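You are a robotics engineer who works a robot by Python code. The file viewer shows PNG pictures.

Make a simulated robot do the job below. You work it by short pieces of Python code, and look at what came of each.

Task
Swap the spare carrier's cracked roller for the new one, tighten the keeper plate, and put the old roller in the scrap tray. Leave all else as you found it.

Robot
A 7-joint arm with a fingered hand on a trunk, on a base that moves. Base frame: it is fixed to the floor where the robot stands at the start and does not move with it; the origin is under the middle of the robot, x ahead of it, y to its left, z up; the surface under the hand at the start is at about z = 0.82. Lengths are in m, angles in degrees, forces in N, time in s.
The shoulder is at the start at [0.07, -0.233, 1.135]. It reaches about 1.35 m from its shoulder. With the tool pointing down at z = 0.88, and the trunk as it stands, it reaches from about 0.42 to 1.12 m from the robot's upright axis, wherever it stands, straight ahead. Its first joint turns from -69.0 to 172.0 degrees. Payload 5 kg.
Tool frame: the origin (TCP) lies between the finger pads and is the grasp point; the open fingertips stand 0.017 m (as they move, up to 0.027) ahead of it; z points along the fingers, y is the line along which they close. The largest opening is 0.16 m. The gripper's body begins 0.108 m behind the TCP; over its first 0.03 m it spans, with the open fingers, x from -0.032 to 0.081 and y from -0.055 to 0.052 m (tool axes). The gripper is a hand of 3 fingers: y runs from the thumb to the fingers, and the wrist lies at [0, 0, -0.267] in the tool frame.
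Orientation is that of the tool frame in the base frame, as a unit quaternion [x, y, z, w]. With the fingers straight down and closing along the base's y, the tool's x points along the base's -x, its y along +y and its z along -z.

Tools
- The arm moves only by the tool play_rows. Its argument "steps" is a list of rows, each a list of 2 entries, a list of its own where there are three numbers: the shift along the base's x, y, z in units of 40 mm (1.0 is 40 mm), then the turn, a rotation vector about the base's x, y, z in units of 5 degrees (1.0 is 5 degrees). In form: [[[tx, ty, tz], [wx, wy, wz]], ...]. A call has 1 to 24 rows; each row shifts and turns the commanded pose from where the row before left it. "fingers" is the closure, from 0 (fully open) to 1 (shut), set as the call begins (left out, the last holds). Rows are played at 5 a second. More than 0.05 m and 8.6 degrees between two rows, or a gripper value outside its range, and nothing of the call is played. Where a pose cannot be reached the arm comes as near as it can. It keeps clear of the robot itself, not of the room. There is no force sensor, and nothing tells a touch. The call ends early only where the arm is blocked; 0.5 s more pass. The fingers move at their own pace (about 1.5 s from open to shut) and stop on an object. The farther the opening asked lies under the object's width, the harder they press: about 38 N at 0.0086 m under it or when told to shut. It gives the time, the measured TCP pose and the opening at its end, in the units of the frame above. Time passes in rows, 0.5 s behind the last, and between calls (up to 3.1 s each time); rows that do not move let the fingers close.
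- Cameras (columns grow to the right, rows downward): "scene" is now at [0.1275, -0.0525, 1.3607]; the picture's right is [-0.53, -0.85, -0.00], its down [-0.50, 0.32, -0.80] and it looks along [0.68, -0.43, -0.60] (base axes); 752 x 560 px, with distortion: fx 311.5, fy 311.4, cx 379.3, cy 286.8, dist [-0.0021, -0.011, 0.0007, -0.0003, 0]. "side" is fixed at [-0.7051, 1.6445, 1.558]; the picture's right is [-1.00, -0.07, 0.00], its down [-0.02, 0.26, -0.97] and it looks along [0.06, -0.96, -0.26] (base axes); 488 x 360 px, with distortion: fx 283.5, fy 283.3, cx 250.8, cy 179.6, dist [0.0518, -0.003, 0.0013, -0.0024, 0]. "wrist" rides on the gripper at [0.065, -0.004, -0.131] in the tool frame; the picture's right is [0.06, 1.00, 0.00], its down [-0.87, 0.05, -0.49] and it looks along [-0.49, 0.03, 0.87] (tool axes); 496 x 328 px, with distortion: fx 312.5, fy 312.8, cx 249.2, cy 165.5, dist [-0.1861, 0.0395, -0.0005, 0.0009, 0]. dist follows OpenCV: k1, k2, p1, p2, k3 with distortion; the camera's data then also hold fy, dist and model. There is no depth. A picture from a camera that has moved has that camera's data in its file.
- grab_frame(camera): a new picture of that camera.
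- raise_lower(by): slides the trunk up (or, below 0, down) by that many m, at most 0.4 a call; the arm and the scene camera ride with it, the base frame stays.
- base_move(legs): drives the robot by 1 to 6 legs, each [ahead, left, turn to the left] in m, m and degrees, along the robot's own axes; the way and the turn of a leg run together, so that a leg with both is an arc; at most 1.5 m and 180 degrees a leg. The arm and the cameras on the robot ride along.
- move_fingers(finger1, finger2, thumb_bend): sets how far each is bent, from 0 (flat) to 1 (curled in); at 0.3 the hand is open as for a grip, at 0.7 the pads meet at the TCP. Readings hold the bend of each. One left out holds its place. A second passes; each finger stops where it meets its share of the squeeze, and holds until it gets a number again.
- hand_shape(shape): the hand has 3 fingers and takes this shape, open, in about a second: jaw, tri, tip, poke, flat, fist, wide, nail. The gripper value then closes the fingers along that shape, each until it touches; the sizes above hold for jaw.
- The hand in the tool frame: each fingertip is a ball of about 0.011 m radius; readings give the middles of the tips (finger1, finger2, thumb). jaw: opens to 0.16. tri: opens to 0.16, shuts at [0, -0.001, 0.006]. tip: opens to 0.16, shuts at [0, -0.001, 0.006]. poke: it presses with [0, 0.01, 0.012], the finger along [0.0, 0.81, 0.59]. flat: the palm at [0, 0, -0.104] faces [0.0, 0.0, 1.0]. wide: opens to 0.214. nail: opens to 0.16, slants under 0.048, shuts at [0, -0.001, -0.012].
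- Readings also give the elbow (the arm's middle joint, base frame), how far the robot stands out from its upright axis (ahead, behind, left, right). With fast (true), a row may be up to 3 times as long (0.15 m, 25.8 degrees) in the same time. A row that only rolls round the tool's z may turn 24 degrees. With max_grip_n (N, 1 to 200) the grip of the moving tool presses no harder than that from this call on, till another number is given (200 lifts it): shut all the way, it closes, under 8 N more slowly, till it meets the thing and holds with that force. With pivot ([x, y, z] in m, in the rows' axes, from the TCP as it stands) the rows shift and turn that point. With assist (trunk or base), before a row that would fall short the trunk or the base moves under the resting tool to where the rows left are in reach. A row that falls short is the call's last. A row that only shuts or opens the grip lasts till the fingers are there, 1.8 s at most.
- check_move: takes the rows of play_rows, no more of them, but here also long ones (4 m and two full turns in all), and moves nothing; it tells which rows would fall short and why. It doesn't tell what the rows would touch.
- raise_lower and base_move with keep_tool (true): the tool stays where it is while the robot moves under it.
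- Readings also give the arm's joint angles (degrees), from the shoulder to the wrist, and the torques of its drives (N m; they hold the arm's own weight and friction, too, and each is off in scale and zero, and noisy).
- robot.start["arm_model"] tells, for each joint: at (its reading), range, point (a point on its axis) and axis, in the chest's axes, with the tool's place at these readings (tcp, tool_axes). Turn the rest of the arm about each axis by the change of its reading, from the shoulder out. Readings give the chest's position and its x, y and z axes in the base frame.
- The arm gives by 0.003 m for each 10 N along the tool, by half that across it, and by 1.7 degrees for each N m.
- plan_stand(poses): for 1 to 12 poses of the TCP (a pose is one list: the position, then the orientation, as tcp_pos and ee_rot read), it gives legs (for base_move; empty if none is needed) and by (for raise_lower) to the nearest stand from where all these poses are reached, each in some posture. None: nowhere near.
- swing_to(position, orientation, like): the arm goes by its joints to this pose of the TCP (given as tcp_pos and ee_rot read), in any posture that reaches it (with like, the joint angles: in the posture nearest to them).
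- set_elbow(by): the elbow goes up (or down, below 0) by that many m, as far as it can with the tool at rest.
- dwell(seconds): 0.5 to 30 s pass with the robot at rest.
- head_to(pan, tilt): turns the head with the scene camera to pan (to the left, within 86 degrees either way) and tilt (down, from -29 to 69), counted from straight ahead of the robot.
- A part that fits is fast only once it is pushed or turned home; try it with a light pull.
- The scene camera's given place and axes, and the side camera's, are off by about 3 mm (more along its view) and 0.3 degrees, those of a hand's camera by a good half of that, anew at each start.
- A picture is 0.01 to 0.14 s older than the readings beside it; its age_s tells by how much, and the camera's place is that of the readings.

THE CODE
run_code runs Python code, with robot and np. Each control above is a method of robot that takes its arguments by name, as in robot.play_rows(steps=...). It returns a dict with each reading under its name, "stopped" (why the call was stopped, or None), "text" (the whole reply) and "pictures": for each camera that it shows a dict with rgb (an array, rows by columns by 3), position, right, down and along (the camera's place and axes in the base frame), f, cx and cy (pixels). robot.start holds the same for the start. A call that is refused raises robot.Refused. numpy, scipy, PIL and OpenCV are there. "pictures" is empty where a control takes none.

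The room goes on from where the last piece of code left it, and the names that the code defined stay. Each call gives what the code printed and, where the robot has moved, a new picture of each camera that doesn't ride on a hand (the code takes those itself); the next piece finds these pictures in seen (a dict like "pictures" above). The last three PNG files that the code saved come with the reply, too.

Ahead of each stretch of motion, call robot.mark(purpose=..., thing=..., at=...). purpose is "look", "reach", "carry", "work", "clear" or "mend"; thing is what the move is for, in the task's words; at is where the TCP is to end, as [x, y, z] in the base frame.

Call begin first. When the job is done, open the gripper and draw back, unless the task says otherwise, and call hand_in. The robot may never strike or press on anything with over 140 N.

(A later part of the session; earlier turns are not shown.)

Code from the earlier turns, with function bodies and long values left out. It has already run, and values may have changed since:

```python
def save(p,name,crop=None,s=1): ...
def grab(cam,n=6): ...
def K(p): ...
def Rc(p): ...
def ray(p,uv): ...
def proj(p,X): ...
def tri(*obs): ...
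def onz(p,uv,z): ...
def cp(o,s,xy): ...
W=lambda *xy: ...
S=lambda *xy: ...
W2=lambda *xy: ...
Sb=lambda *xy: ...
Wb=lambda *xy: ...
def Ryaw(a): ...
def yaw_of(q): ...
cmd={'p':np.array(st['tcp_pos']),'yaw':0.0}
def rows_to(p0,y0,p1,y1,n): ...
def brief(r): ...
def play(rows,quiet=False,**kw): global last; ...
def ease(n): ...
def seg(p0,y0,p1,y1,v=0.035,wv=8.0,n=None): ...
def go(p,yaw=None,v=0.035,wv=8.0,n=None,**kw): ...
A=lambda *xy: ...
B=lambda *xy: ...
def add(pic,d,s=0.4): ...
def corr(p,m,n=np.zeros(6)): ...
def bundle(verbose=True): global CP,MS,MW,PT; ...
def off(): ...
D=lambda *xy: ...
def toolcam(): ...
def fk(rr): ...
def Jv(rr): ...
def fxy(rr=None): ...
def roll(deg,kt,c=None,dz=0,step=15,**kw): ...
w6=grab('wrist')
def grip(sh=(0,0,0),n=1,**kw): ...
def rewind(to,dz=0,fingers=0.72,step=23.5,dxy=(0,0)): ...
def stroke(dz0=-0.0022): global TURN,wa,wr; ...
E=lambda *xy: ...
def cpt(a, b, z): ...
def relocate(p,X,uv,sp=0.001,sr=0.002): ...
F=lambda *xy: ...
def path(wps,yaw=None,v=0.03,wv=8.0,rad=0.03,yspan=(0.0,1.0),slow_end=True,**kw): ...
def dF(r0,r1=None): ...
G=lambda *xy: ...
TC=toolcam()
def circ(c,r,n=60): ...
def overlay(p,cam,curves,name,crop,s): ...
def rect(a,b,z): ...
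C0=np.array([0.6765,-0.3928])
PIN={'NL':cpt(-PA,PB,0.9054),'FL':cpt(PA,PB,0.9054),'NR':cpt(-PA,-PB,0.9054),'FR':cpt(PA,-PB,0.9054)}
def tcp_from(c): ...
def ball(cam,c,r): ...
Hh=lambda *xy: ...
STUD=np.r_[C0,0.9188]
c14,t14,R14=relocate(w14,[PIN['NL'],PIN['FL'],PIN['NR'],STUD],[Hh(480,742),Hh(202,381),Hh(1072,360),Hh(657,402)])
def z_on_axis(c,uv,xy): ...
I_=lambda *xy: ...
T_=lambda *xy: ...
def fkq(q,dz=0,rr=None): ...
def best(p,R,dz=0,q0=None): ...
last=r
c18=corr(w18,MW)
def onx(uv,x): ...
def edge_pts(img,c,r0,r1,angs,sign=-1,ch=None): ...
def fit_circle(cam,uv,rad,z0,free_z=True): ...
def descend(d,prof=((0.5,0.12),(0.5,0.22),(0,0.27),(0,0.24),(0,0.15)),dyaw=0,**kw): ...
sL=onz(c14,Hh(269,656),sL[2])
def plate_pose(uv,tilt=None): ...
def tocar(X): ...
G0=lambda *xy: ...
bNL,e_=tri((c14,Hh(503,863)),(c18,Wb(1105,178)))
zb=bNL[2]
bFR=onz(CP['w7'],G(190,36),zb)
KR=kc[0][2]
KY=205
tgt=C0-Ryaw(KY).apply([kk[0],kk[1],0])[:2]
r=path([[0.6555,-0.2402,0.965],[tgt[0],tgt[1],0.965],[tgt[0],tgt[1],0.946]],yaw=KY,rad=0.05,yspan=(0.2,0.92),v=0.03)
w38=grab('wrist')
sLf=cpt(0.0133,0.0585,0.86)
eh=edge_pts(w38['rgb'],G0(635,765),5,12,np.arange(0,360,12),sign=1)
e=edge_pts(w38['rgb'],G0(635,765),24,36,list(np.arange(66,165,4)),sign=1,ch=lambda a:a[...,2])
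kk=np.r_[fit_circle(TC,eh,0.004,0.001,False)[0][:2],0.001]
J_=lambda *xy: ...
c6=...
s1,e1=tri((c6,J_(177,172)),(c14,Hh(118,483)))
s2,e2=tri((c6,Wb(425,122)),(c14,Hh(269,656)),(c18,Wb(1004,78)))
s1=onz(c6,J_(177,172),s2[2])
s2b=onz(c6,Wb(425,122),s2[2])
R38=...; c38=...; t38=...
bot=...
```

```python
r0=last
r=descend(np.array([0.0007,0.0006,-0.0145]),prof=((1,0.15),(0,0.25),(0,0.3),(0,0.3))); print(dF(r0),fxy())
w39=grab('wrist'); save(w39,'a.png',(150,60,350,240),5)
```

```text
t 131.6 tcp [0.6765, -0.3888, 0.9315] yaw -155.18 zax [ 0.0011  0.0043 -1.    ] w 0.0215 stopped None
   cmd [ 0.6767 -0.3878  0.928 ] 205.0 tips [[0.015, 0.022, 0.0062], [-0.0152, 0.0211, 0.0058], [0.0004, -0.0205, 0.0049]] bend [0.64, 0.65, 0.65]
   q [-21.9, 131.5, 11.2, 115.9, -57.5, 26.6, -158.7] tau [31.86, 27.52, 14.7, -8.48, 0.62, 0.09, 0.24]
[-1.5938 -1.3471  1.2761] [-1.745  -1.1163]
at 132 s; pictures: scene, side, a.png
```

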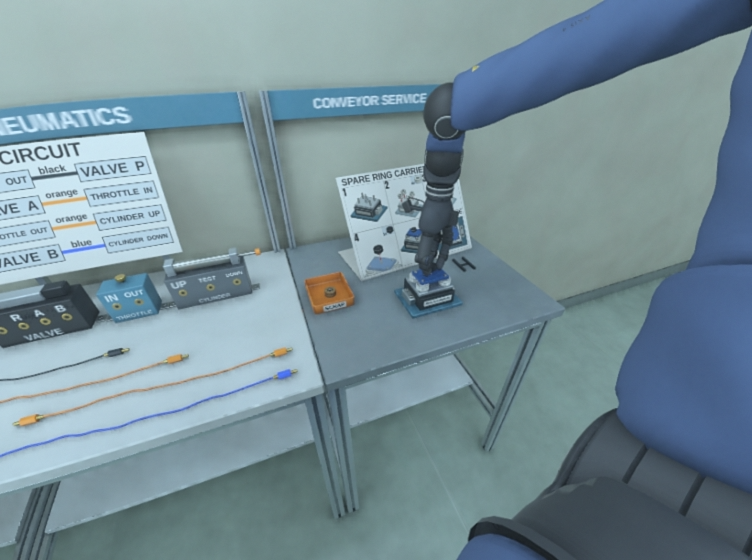

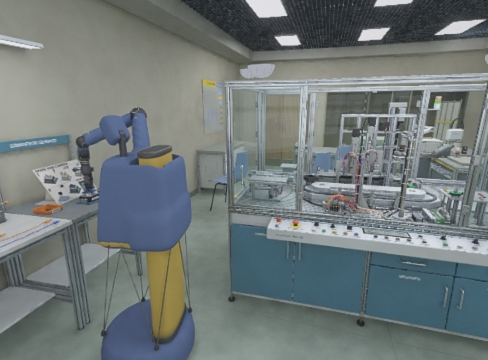

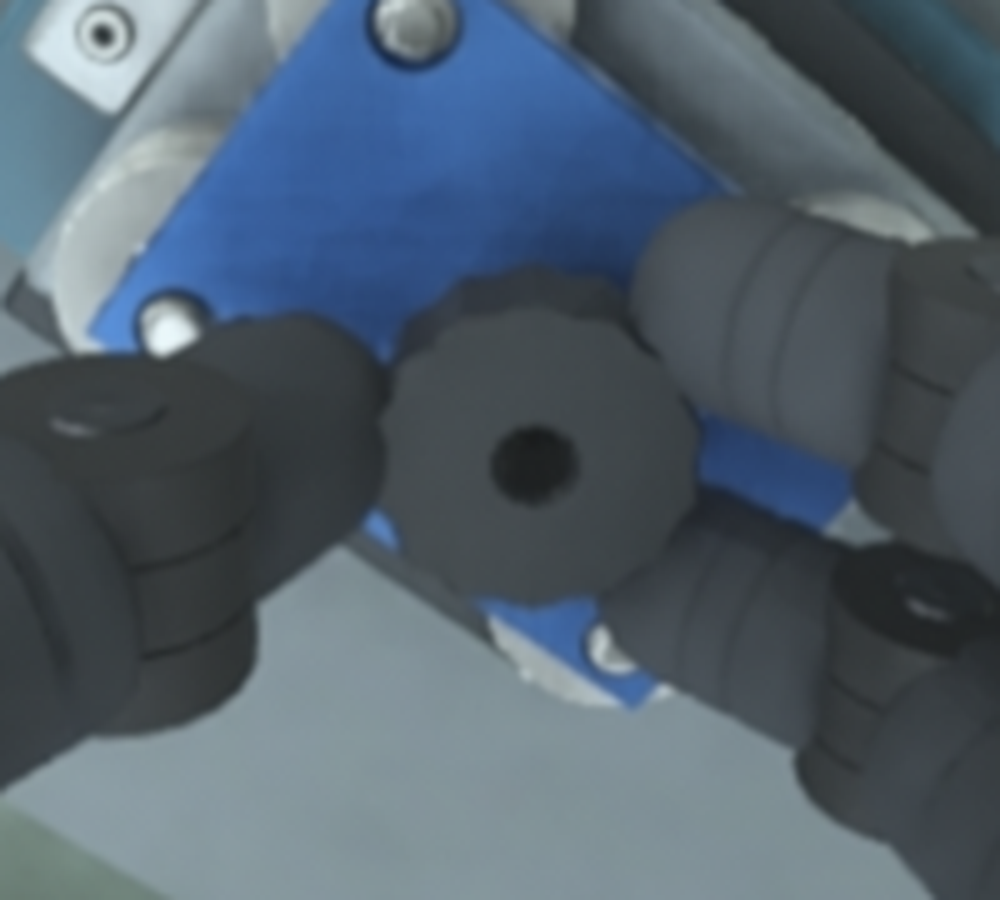

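```python
r=descend(np.array([-0.0007,-0.0005,-0.0052]),prof=((1,0.5),(0,0.5))); print(dF(r0),fxy())
w40=grab('wrist'); save(w40,'a.png',(150,60,350,240),5)
```

```text
t 132.3 tcp [0.6746, -0.3892, 0.9267] yaw -155.04 zax [ 0.0035  0.0028 -1.    ] w 0.0216 stopped None
   cmd [ 0.676  -0.3883  0.9228] 205.0 tips [[0.015, 0.022, 0.0062], [-0.0151, 0.0209, 0.0053], [0.0004, -0.0212, 0.005]] bend [0.64, 0.65, 0.65]
   q [-22.0, 131.3, 11.0, 116.1, -57.3, 26.1, -158.6] tau [29.22, 27.36, 14.34, -7.63, 1.05, 0.42, 0.2]
[-1.8998 -2.9965  4.9977] [-1.7366 -2.8989]
at 132 s; pictures: scene, side, a.png
```

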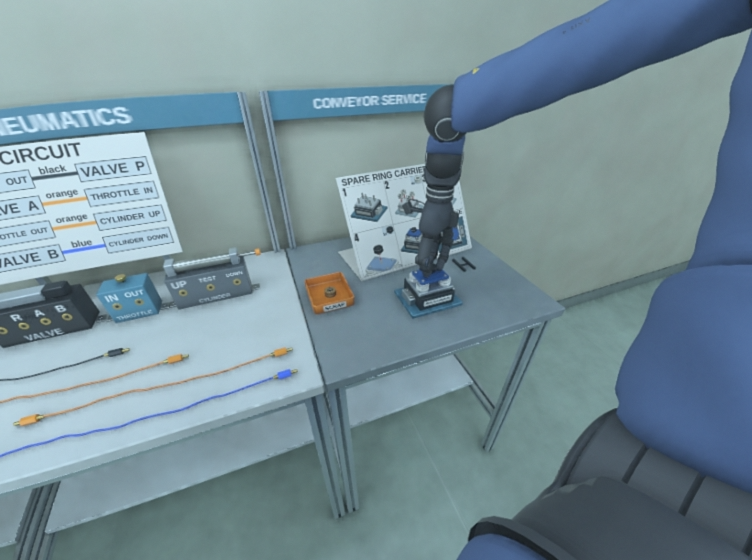

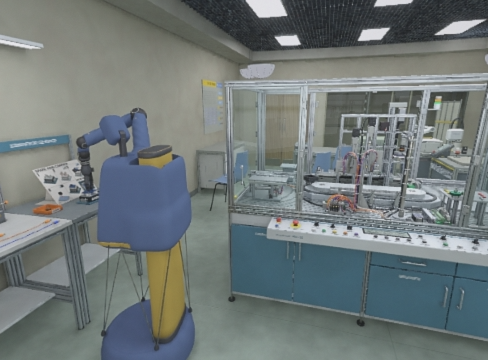

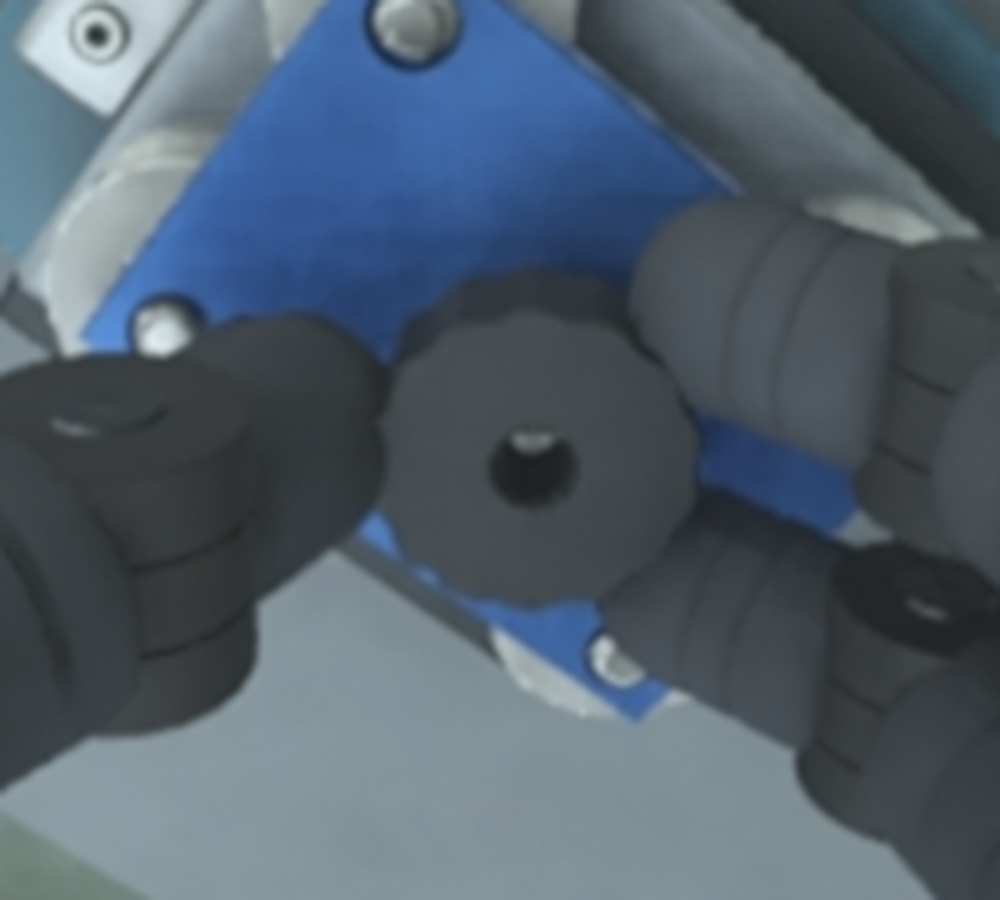

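```python
robot.mark(purpose='work',thing='keeper plate knob (tighten)',at=[0.6765,-0.3928,0.923])
kk=np.array([-0.0006,0.0035])
cc=(cmd['p']+Ryaw(cmd['yaw']).apply([kk[0],kk[1],0]))[:2]+[-0.0003,-0.0005]; print(cc)
r=roll(-318,kk,cc,dz=-0.0009,step=16); IN=318
wa=grab('wrist'); save(wa,'a.png',(150,60,350,240),5)
```

```text
[ 0.6767 -0.3922]
t 136.9 tcp [0.6737, -0.3909, 0.9259] yaw -113.51 zax [ 0.0072 -0.0001 -1.    ] w 0.0223 stopped None
   cmd [ 0.6737 -0.3903  0.9219] -113.0 tips [[0.015, 0.022, 0.0062], [-0.0155, 0.0221, 0.0054], [-0.0006, -0.0198, 0.0042]] bend [0.65, 0.65, 0.65]
   q [-27.3, 121.5, 25.0, 115.3, -71.7, 21.7, 156.6] tau [29.3, 28.59, 15.68, -5.97, -0.06, 0.89, 0.12]
   Fxy [ 1.7376 -1.8132]
at 137 s; pictures: scene, side, a.png
```

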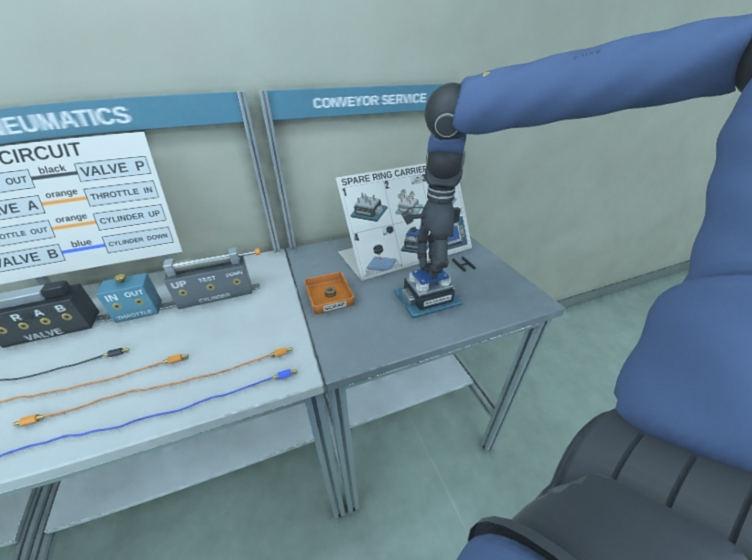

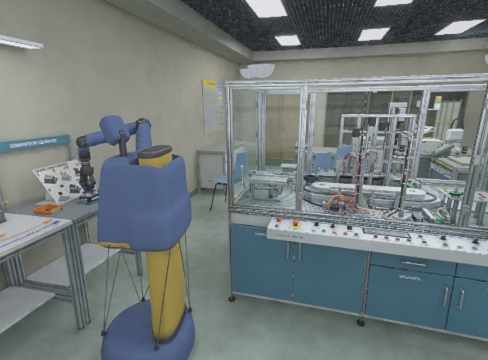

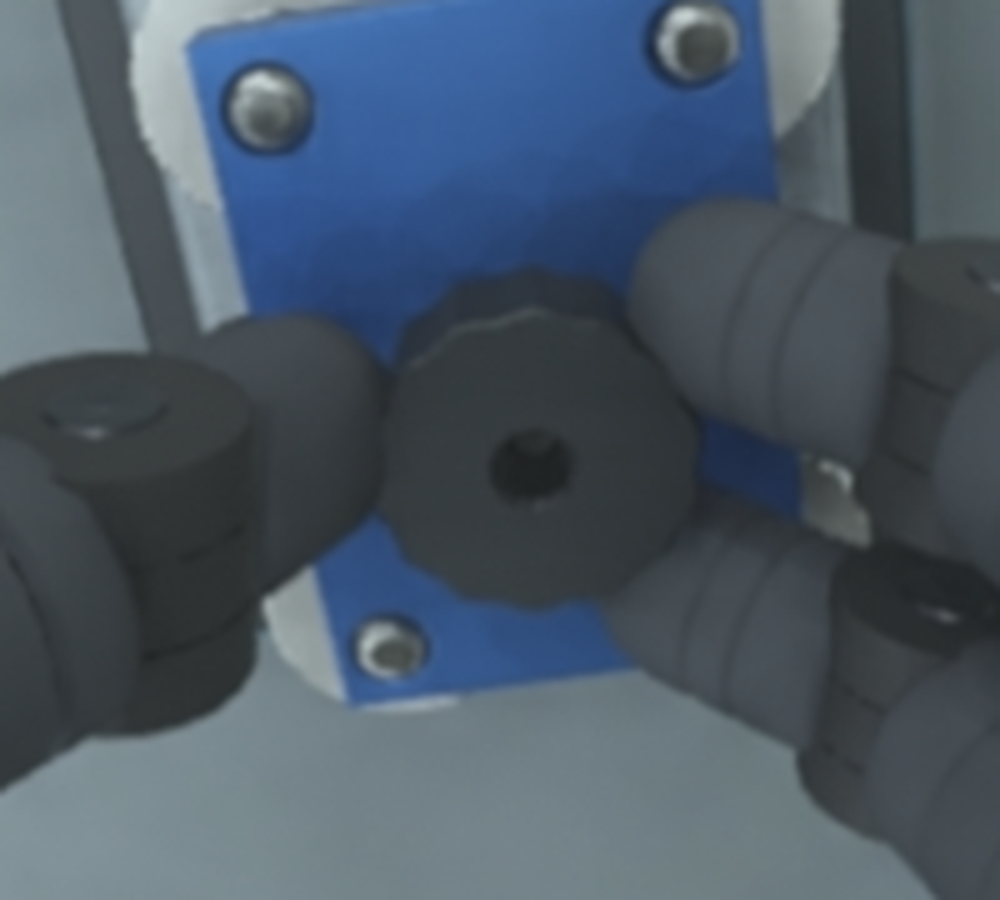

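```python
cc=np.array([0.6770,-0.3925])
r=rewind(205,dz=0.0015,dxy=cc-cmd['p'][:2])
wr=grab('wrist'); save(wr,'a.png',(150,60,350,240),5)
```

```text
t 140.9 tcp [0.6761, -0.3944, 0.9278] yaw -155.07 zax [ 0.0015  0.0024 -1.    ] w 0.0448 stopped None
   cmd [ 0.677  -0.3925  0.9234] 205.0 tips [[0.0145, 0.0325, 0.0058], [-0.0156, 0.0334, 0.0067], [-0.0003, -0.0336, 0.0049]] bend [0.59, 0.59, 0.59]
   q [-20.2, 142.7, -1.4, 116.7, -40.4, 30.1, -154.6] tau [32.3, 24.99, 10.43, -9.96, -0.24, 0.12, 0.17]
at 141 s; pictures: scene, side, a.png
```

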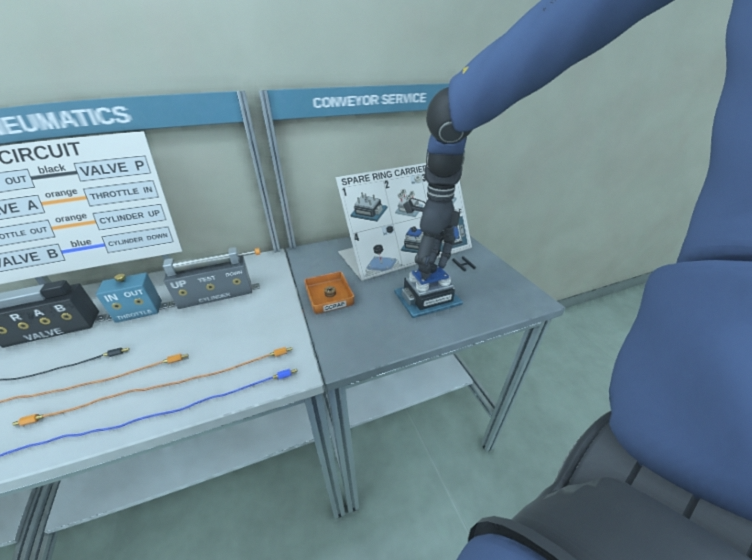

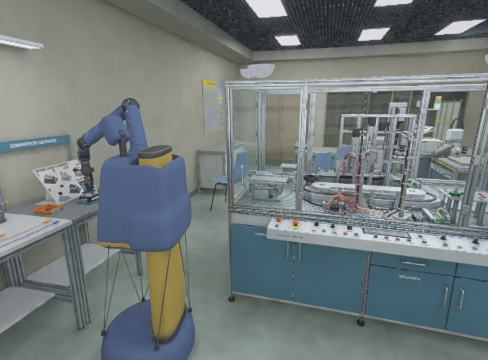

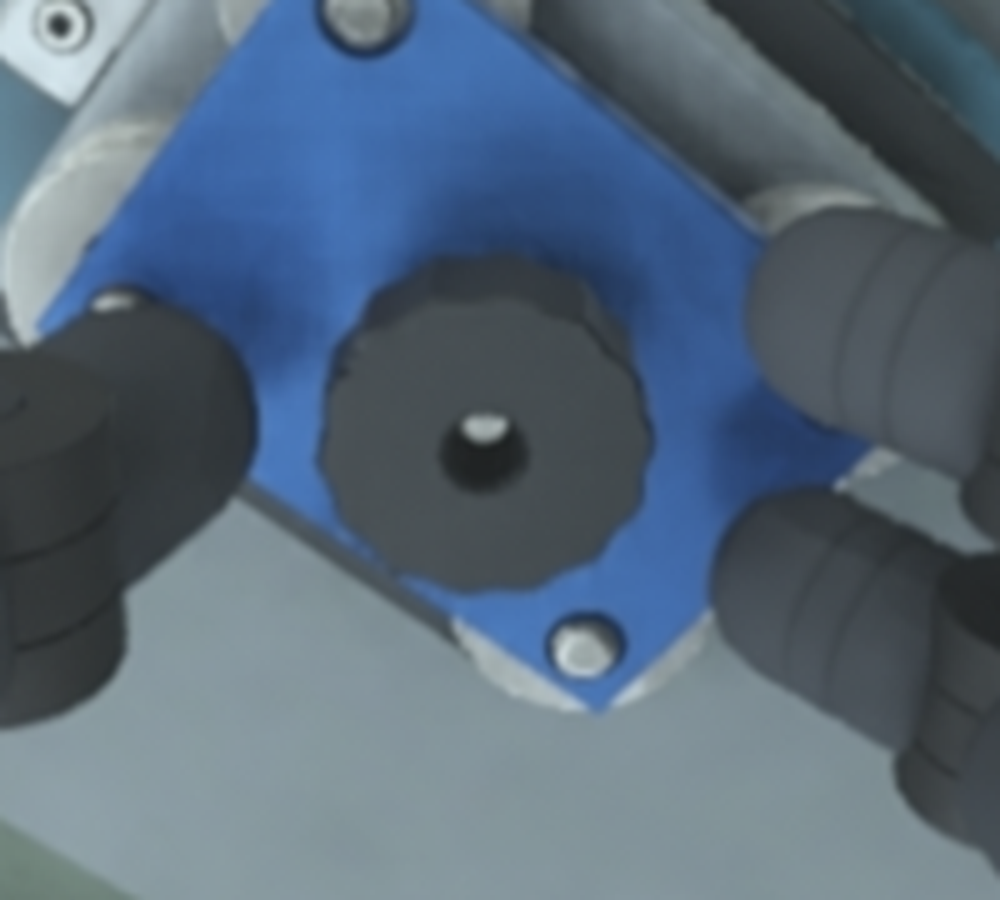

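```python
kt=np.array([0.0003,0.0003])
r=grip(sh=(-0.0005,0.0011,-0.0003),max_grip_n=30); print(fxy())
cc=(cmd['p']+Ryaw(cmd['yaw']).apply([kt[0],kt[1],0]))[:2]
r=roll(-318,kt,cc,dz=-0.001,step=18); IN+=318
if abs(r['joint torques'][6]-0.17)<0.15:
    r=rewind(205); wr=grab('wrist'); save(wr,'b.png',(150,60,350,240),5)
    r=grip(); print(fxy())
    r=roll(-318,kt,None,dz=-0.001,step=18); IN+=318
wa=grab('wrist'); save(wa,'a.png',(150,60,350,240),5)
```

```text
t 141.7 tcp [0.6759, -0.3925, 0.9282] yaw -155.29 zax [ 0.002   0.0004 -1.    ] w 0.0255 stopped None
   cmd [ 0.6765 -0.3914  0.9231] 205.0 tips [[0.0145, 0.0249, 0.007], [-0.0157, 0.0227, 0.0066], [-0.0008, -0.0258, 0.0047]] bend [0.63, 0.64, 0.64]
   q [-20.3, 141.0, 0.2, 116.7, -42.9, 29.5, -155.0] tau [31.5, 24.76, 10.17, -10.16, -0.19, 0.02, 0.16]
[-0.2945  0.8117]
t 146.0 tcp [0.6741, -0.3926, 0.9261] yaw -113.41 zax [ 0.0044  0.0005 -1.    ] w 0.0209 stopped None
   cmd [ 0.6765 -0.3917  0.9221] -113.0 tips [[0.0151, 0.02, 0.0051], [-0.015, 0.0169, 0.0064], [-0.0001, -0.0229, 0.0039]] bend [0.65, 0.67, 0.64]
   q [-27.3, 122.0, 24.5, 114.9, -71.4, 22.2, 156.2] tau [32.05, 29.36, 17.26, -6.29, 0.65, 0.63, 0.2]
   Fxy [-0.4582 -2.5216]
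t 150.7 tcp [0.6756, -0.3923, 0.9251] yaw -155.18 zax [ 0.0035  0.0028 -1.    ] w 0.0443 stopped None
   cmd [ 0.6765 -0.3917  0.9221] 205.0 tips [[0.015, 0.0329, 0.0068], [-0.0146, 0.0322, 0.0057], [0.0003, -0.0341, 0.005]] bend [0.59, 0.59, 0.59]
   q [-20.3, 142.5, -1.5, 116.9, -40.1, 29.6, -154.3] tau [31.77, 25.07, 10.47, -10.0, -0.2, 0.25, 0.15]
t 152.2 tcp [0.6758, -0.3919, 0.9253] yaw -155.40 zax [ 0.0039  0.0009 -1.    ] w 0.0212 stopped None
   cmd [ 0.6765 -0.3917  0.9221] 205.0 tips [[0.0151, 0.0203, 0.0073], [-0.0149, 0.0188, 0.0061], [0.0, -0.0252, 0.0049]] bend [0.65, 0.66, 0.63]
   q [-20.3, 142.6, -1.5, 116.9, -40.1, 29.6, -154.1] tau [31.52, 24.91, 10.42, -9.72, -0.2, 0.11, 0.2]
[-0.0258  0.6169]
t 156.4 tcp [0.6765, -0.3938, 0.9254] yaw -113.67 zax [ 0.0056  0.0061 -1.    ] w 0.0213 stopped None
   cmd [ 0.6765 -0.392   0.9211] -113.0 tips [[0.0155, 0.0192, 0.006], [-0.015, 0.0185, 0.0056], [0.0, -0.0239, 0.0038]] bend [0.66, 0.67, 0.64]
   q [-27.6, 121.6, 25.0, 114.8, -71.6, 21.9, 156.3] tau [30.89, 28.7, 15.49, -5.98, -1.32, 0.6, 0.21]
   Fxy [3.6959 1.477 ]
at 156 s; pictures: scene, side, b.png, a.png
```

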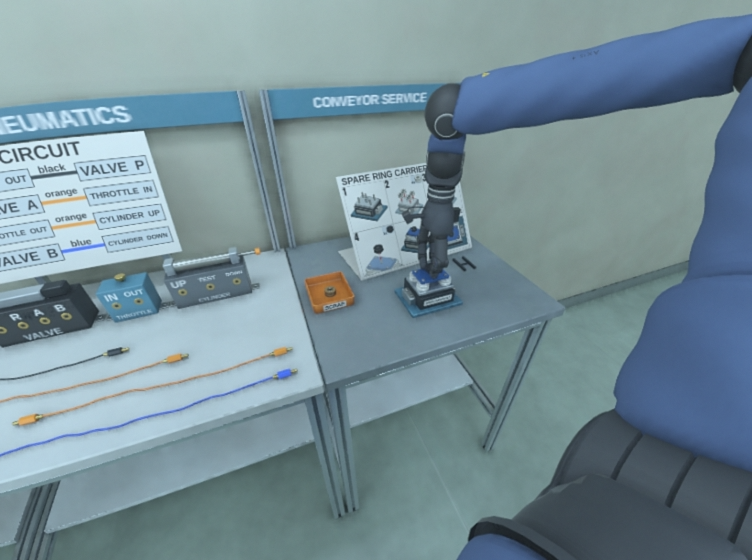

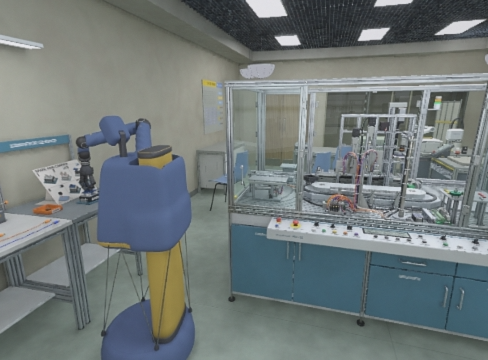

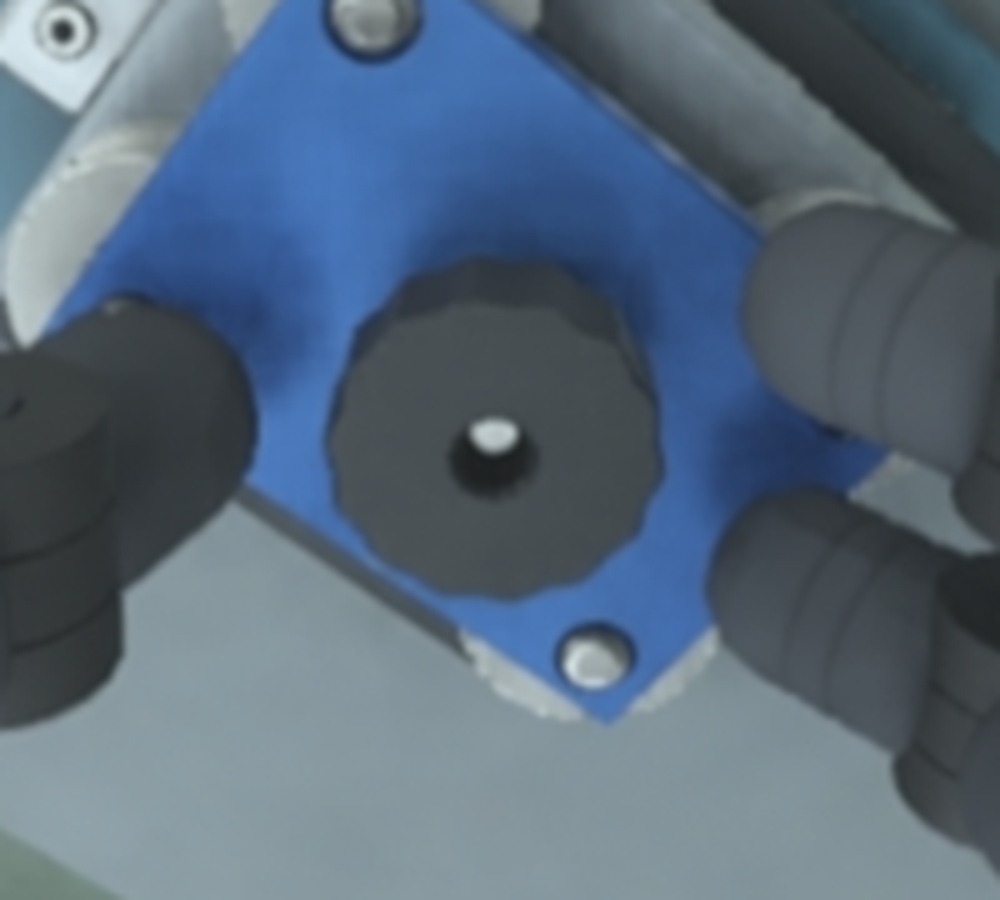

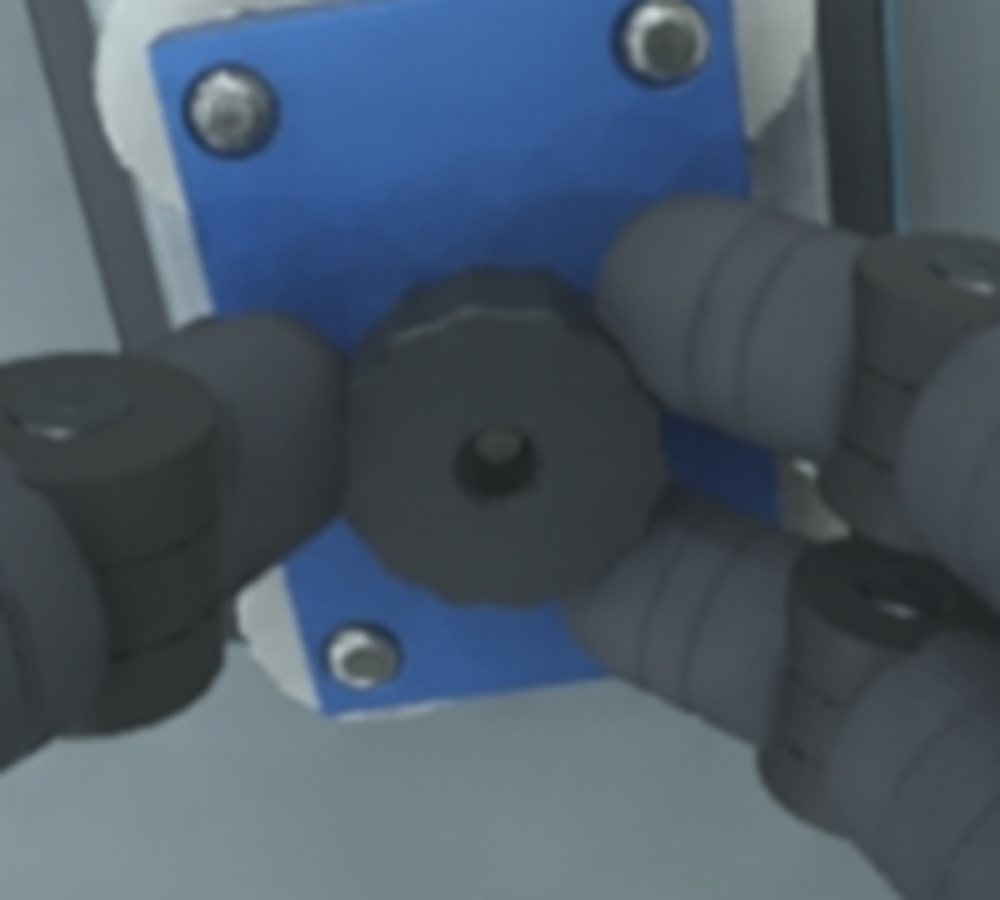

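```python
r=rewind(205,dz=0.0003); wr=grab('wrist'); save(wr,'b.png',(150,60,350,240),5)
r=grip(); print(fxy())
r=roll(-318,kt,None,dz=-0.0009,step=18); IN+=318
wa=grab('wrist'); save(wa,'a.png',(150,60,350,240),5)
```

```text
t 161.3 tcp [0.6758, -0.3941, 0.9263] yaw -155.29 zax [ 0.005   0.0052 -1.    ] w 0.0446 stopped None
   cmd [ 0.6765 -0.392   0.9214] 205.0 tips [[0.0148, 0.0321, 0.0058], [-0.0147, 0.0326, 0.0076], [0.0002, -0.0344, 0.0049]] bend [0.59, 0.59, 0.59]
   q [-20.3, 142.0, -1.2, 116.8, -40.7, 29.5, -154.6] tau [30.46, 25.58, 10.79, -9.25, -0.06, 0.13, 0.2]
t 162.8 tcp [0.6752, -0.3938, 0.925] yaw -155.51 zax [ 0.0039  0.0008 -1.    ] w 0.0222 stopped None
   cmd [ 0.6765 -0.392   0.9214] 205.0 tips [[0.0152, 0.0187, 0.0066], [-0.015, 0.0177, 0.0059], [0.0006, -0.0256, 0.0039]] bend [0.66, 0.67, 0.63]
   q [-20.4, 142.1, -1.2, 116.8, -40.8, 29.3, -154.3] tau [32.32, 24.78, 11.48, -9.95, 0.16, 0.16, 0.22]
[-0.5843 -0.3492]
t 167.1 tcp [0.6774, -0.3931, 0.9224] yaw -113.42 zax [ 0.0084  0.0055 -1.    ] w 0.0213 stopped None
   cmd [ 0.6765 -0.3923  0.9205] -113.0 tips [[0.0152, 0.0187, 0.0066], [-0.0154, 0.0152, 0.0061], [0.0004, -0.0236, 0.0039]] bend [0.66, 0.68, 0.63]
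   q [-27.8, 121.2, 25.2, 114.9, -71.7, 21.4, 156.2] tau [32.58, 30.0, 18.44, -6.61, 0.34, 0.87, 0.22]
   Fxy [ 0.8156 -2.562 ]
at 167 s; pictures: scene, side, b.png, a.png
```

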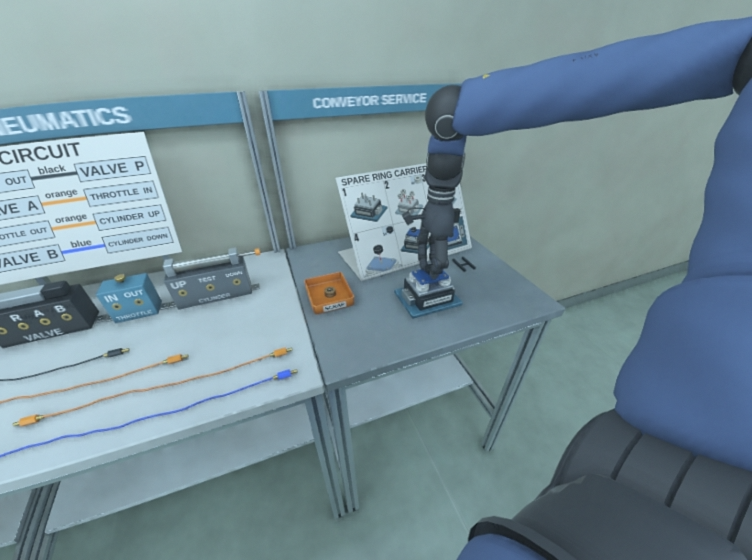

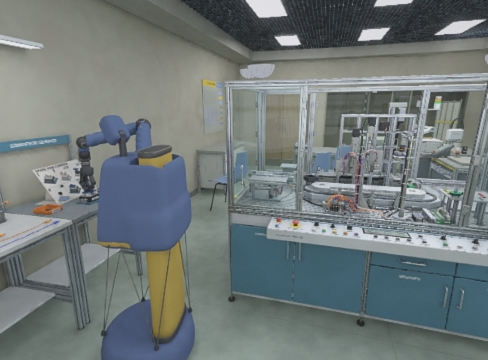

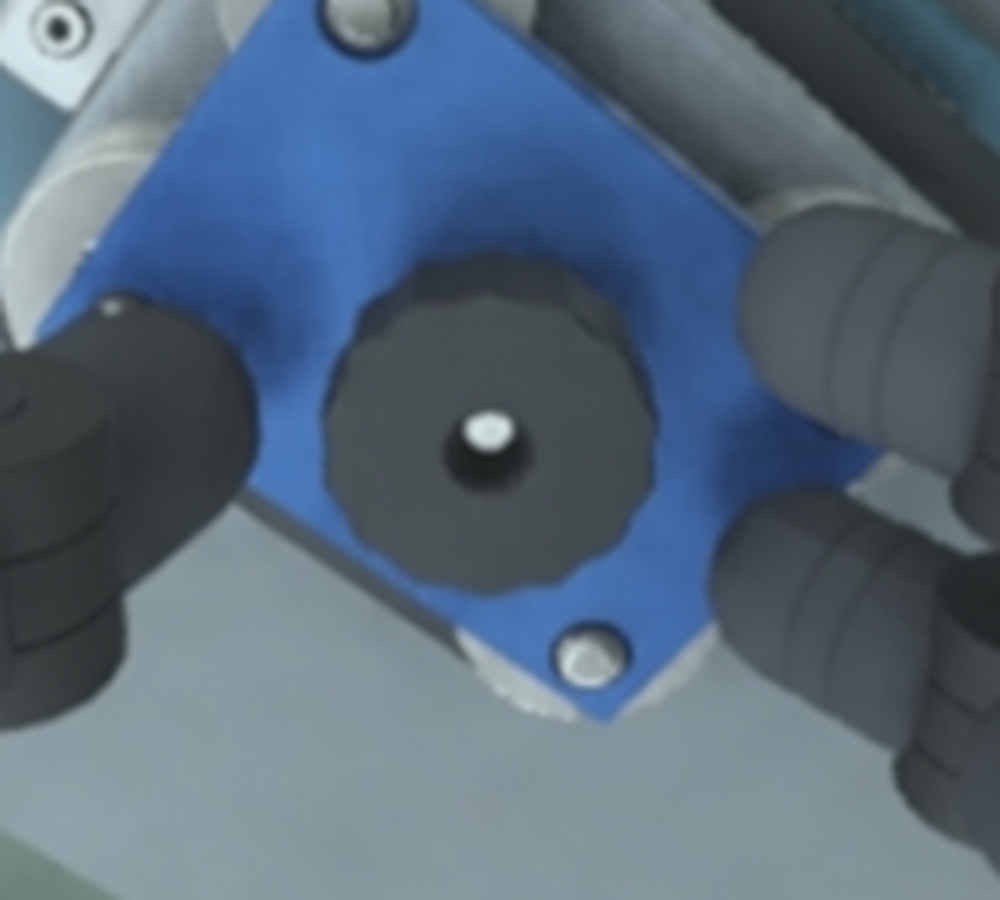

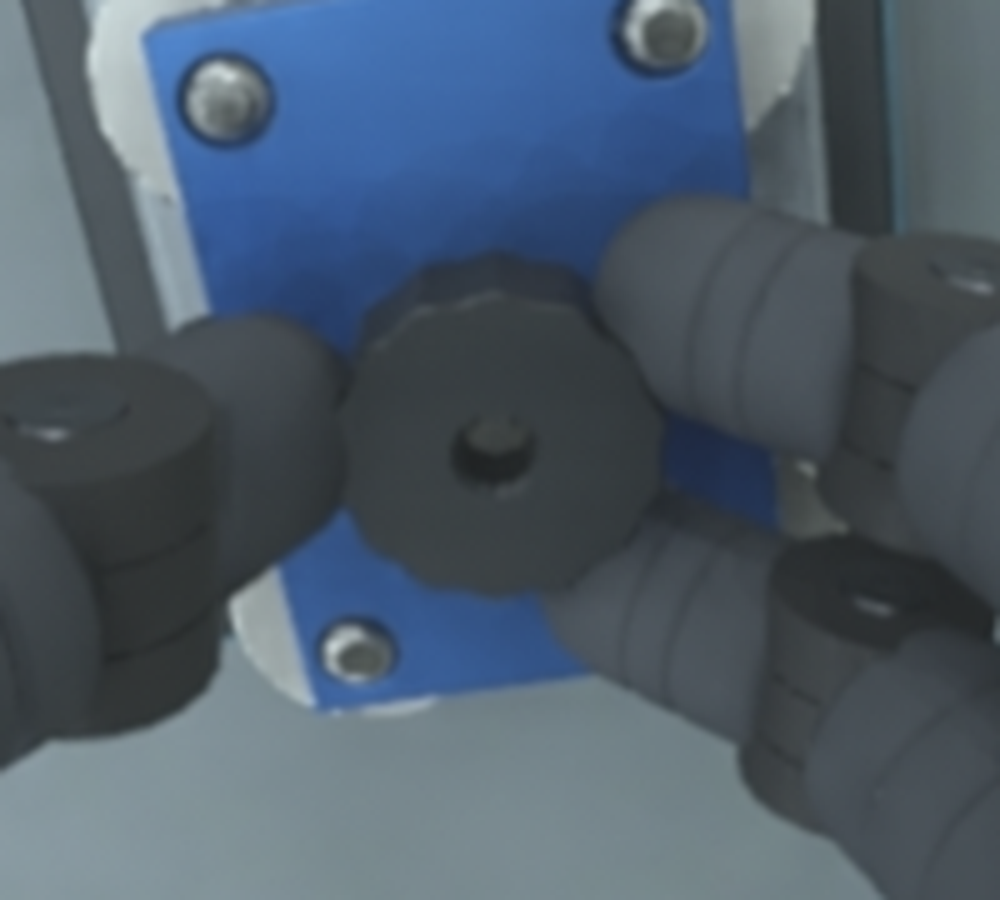

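```python
r=rewind(190,dz=0.0008); wr=grab('wrist'); save(wr,'b.png',(150,60,350,240),5)
r=grip(max_grip_n=38); print(fxy())
r=roll(-110,kt,None,dz=-0.0006,step=14); IN+=110
while r['joint torques'][6]<0.45 and cmd['yaw']>-90 and not r['stopped']:
    r=roll(-30,kt,None,dz=-0.0001,step=10); IN+=30
print(IN/360)
wa=grab('wrist'); save(wa,'a.png',(150,60,350,240),5)
```

```text
t 171.9 tcp [0.6763, -0.393, 0.9251] yaw -170.60 zax [ 0.0023 -0.0038 -1.    ] w 0.0456 stopped None
   cmd [ 0.6765 -0.3923  0.9213] 190.0 tips [[0.0154, 0.0326, 0.0056], [-0.015, 0.0324, 0.0063], [-0.0002, -0.0341, 0.0046]] bend [0.59, 0.59, 0.58]
   q [-20.5, 140.7, 0.6, 116.6, -43.5, 29.0, -140.0] tau [31.42, 25.12, 10.99, -9.82, -0.06, 0.26, 0.14]
t 174.1 tcp [0.676, -0.3929, 0.9247] yaw -170.48 zax [ 0.0002 -0.002  -1.    ] w 0.0235 stopped None
   cmd [ 0.6765 -0.3923  0.9213] 190.0 tips [[0.0153, 0.0177, 0.0062], [-0.0153, 0.0157, 0.0056], [0.0008, -0.0248, 0.0042]] bend [0.66, 0.67, 0.63]
   q [-20.5, 140.7, 0.5, 116.6, -43.4, 29.1, -140.1] tau [34.2, 25.93, 11.44, -11.85, -0.23, -0.16, 0.18]
[-0.7265  1.3426]
t 176.3 tcp [0.6769, -0.391, 0.924] yaw 80.02 zax [-0.0026  0.0031 -1.    ] w 0.0222 stopped None
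   cmd [ 0.6772 -0.3923  0.9207] 80.0 tips [[0.0153, 0.0177, 0.0062], [-0.0153, 0.0157, 0.0056], [-0.0002, -0.0236, 0.0041]] bend [0.67, 0.68, 0.63]
   q [-24.2, 127.6, 16.2, 115.1, -63.2, 24.9, -35.4] tau [32.17, 29.27, 13.66, -10.53, -1.52, -0.92, 0.2]
   Fxy [0.1217 6.1111]
t 177.4 tcp [0.6776, -0.3916, 0.9237] yaw 49.80 zax [-0.008   0.0029 -1.    ] w 0.0222 stopped None
   cmd [ 0.6773 -0.3925  0.9206] 50.0 tips [[0.0153, 0.0177, 0.0062], [-0.0153, 0.0157, 0.0056], [-0.0002, -0.0236, 0.0041]] bend [0.67, 0.68, 0.63]
   q [-25.2, 126.3, 18.4, 114.8, -65.4, 24.5, -5.8] tau [32.88, 28.38, 13.9, -9.77, -1.75, -0.61, 0.18]
   Fxy [1.4678 5.7412]
t 178.5 tcp [0.678, -0.3928, 0.9244] yaw 19.45 zax [-0.0056  0.0092 -0.9999] w 0.0221 stopped None
   cmd [ 0.6772 -0.3927  0.9205] 20.0 tips [[0.0153, 0.0177, 0.0062], [-0.0153, 0.0157, 0.0056], [-0.0002, -0.0236, 0.0041]] bend [0.66, 0.68, 0.63]
   q [-26.2, 124.2, 21.1, 114.6, -67.9, 23.6, 23.8] tau [33.71, 30.42, 15.26, -7.92, -2.08, 0.43, 0.12]
   Fxy [4.901  3.5378]
t 179.6 tcp [0.6784, -0.3937, 0.9241] yaw -10.44 zax [-0.0011  0.0101 -0.9999] w 0.0218 stopped None
   cmd [ 0.6771 -0.3929  0.9204] -10.0 tips [[0.0153, 0.0177, 0.0062], [-0.0153, 0.0157, 0.0056], [-0.0002, -0.0236, 0.0041]] bend [0.66, 0.68, 0.63]
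   q [-27.0, 123.0, 22.9, 114.6, -69.6, 22.8, 53.4] tau [32.55, 29.71, 15.88, -6.27, -1.76, 0.79, 0.2]
   Fxy [5.1336 1.8653]
t 180.7 tcp [0.6783, -0.3937, 0.9235] yaw -40.13 zax [ 0.0021  0.0056 -1.    ] w 0.0218 stopped None
   cmd [ 0.6769 -0.393   0.9203] -40.0 tips [[0.0153, 0.0177, 0.0062], [-0.0153, 0.0157, 0.0056], [-0.0003, -0.0231, 0.0038]] bend [0.66, 0.68, 0.63]
   q [-26.5, 123.3, 22.2, 114.7, -69.1, 22.8, 83.2] tau [32.81, 29.59, 16.02, -7.8, -1.6, 0.6, 0.33]
   Fxy [4.3013 2.0716]
t 181.8 tcp [0.6774, -0.3951, 0.9241] yaw -69.89 zax [ 0.0041  0.0093 -0.9999] w 0.0218 stopped None
   cmd [ 0.6767 -0.3929  0.9202] -70.0 tips [[0.0153, 0.0177, 0.0062], [-0.0153, 0.0157, 0.0056], [-0.0001, -0.0243, 0.0043]] bend [0.66, 0.68, 0.63]
   q [-27.2, 122.1, 23.9, 114.6, -70.6, 22.4, 112.5] tau [33.09, 30.49, 17.28, -6.59, -0.5, 0.94, 0.55]
   Fxy [ 2.7997 -1.0892]
4.2555555555555555
at 182 s; pictures: scene, side, b.png, a.png
```

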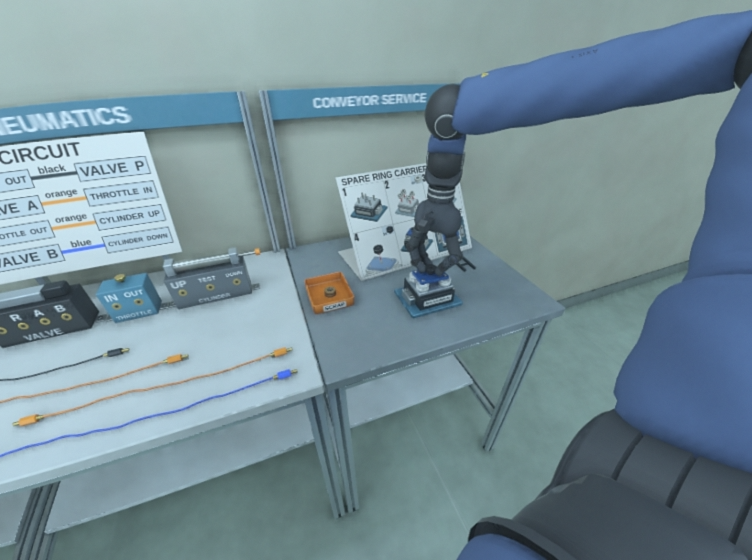

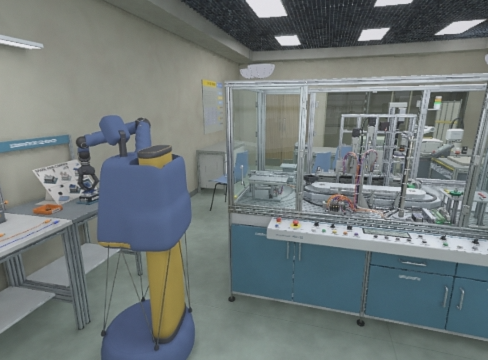

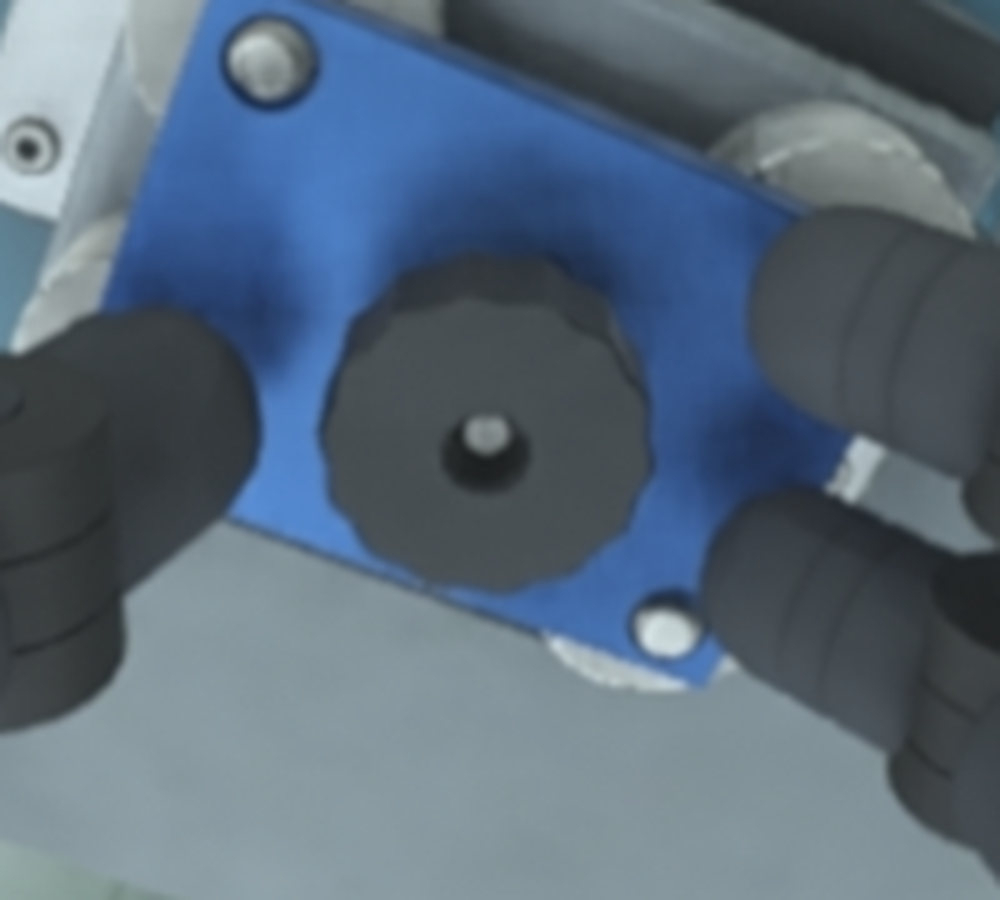

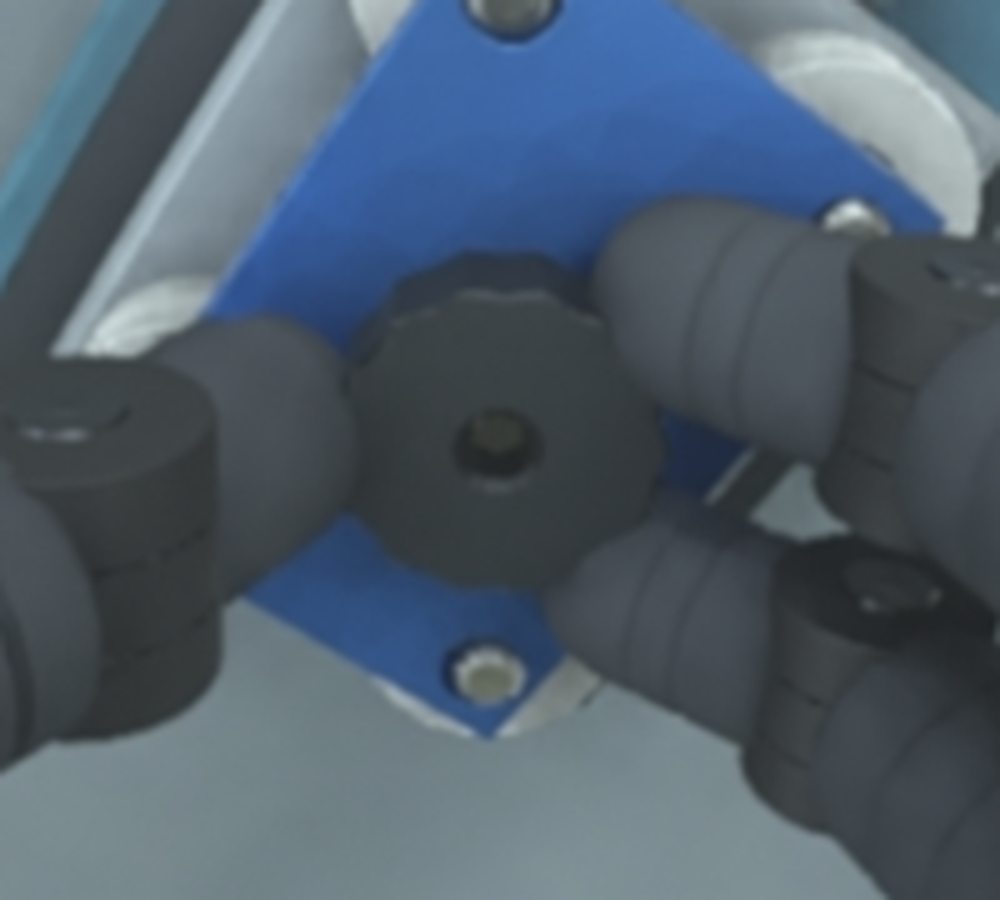

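```python
prev=last['joint torques'][6]
for i in range(3):
    r=roll(-14,kt,None,step=7); IN+=14
    tq=r['joint torques'][6]
    wb=grab('wrist'); save(wb,'abc'[i]+'.png',(200,100,300,195),7)
    if tq>0.78 or tq<prev+0.02 or r['stopped']: break
    prev=tq
print(IN/360)
```

```text
t 182.6 tcp [0.6769, -0.3952, 0.9242] yaw -83.52 zax [ 0.0052  0.0088 -0.9999] w 0.0218 stopped None
   cmd [ 0.6766 -0.3929  0.9202] -84.0 tips [[0.0153, 0.0177, 0.0062], [-0.0153, 0.0157, 0.0056], [-0.0001, -0.0243, 0.0043]] bend [0.66, 0.68, 0.63]
   q [-26.1, 123.3, 21.7, 114.9, -68.7, 22.8, 126.6] tau [32.8, 29.71, 16.31, -7.38, -1.25, 0.75, 0.6]
   Fxy [3.9327 0.9634]
t 183.6 tcp [0.6754, -0.3938, 0.924] yaw -97.38 zax [-0.0013  0.0015 -1.    ] w 0.0218 stopped None
   cmd [ 0.6765 -0.3928  0.9202] -98.0 tips [[0.0153, 0.0177, 0.0062], [-0.0153, 0.0157, 0.0056], [-0.0001, -0.0243, 0.0043]] bend [0.66, 0.68, 0.63]
   q [-26.7, 123.1, 22.6, 114.9, -69.7, 22.6, 140.5] tau [33.33, 29.09, 17.85, -7.02, 0.28, 1.36, 0.78]
   Fxy [ 2.2128 -3.7811]
t 184.6 tcp [0.6773, -0.3919, 0.9246] yaw -111.86 zax [ 0.0083  0.0056 -0.9999] w 0.0219 stopped None
   cmd [ 0.6765 -0.3927  0.9202] -112.0 tips [[0.0149, 0.0147, 0.0047], [-0.0145, 0.018, 0.0067], [-0.0001, -0.0243, 0.0043]] bend [0.68, 0.66, 0.63]
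   q [-27.0, 122.4, 23.6, 115.0, -70.2, 22.1, 155.1] tau [31.36, 28.92, 13.15, -9.06, -3.02, -0.59, 0.64]
   Fxy [4.2633 8.1676]
4.372222222222222
at 185 s; pictures: scene, side, a.png, b.png, c.png
```

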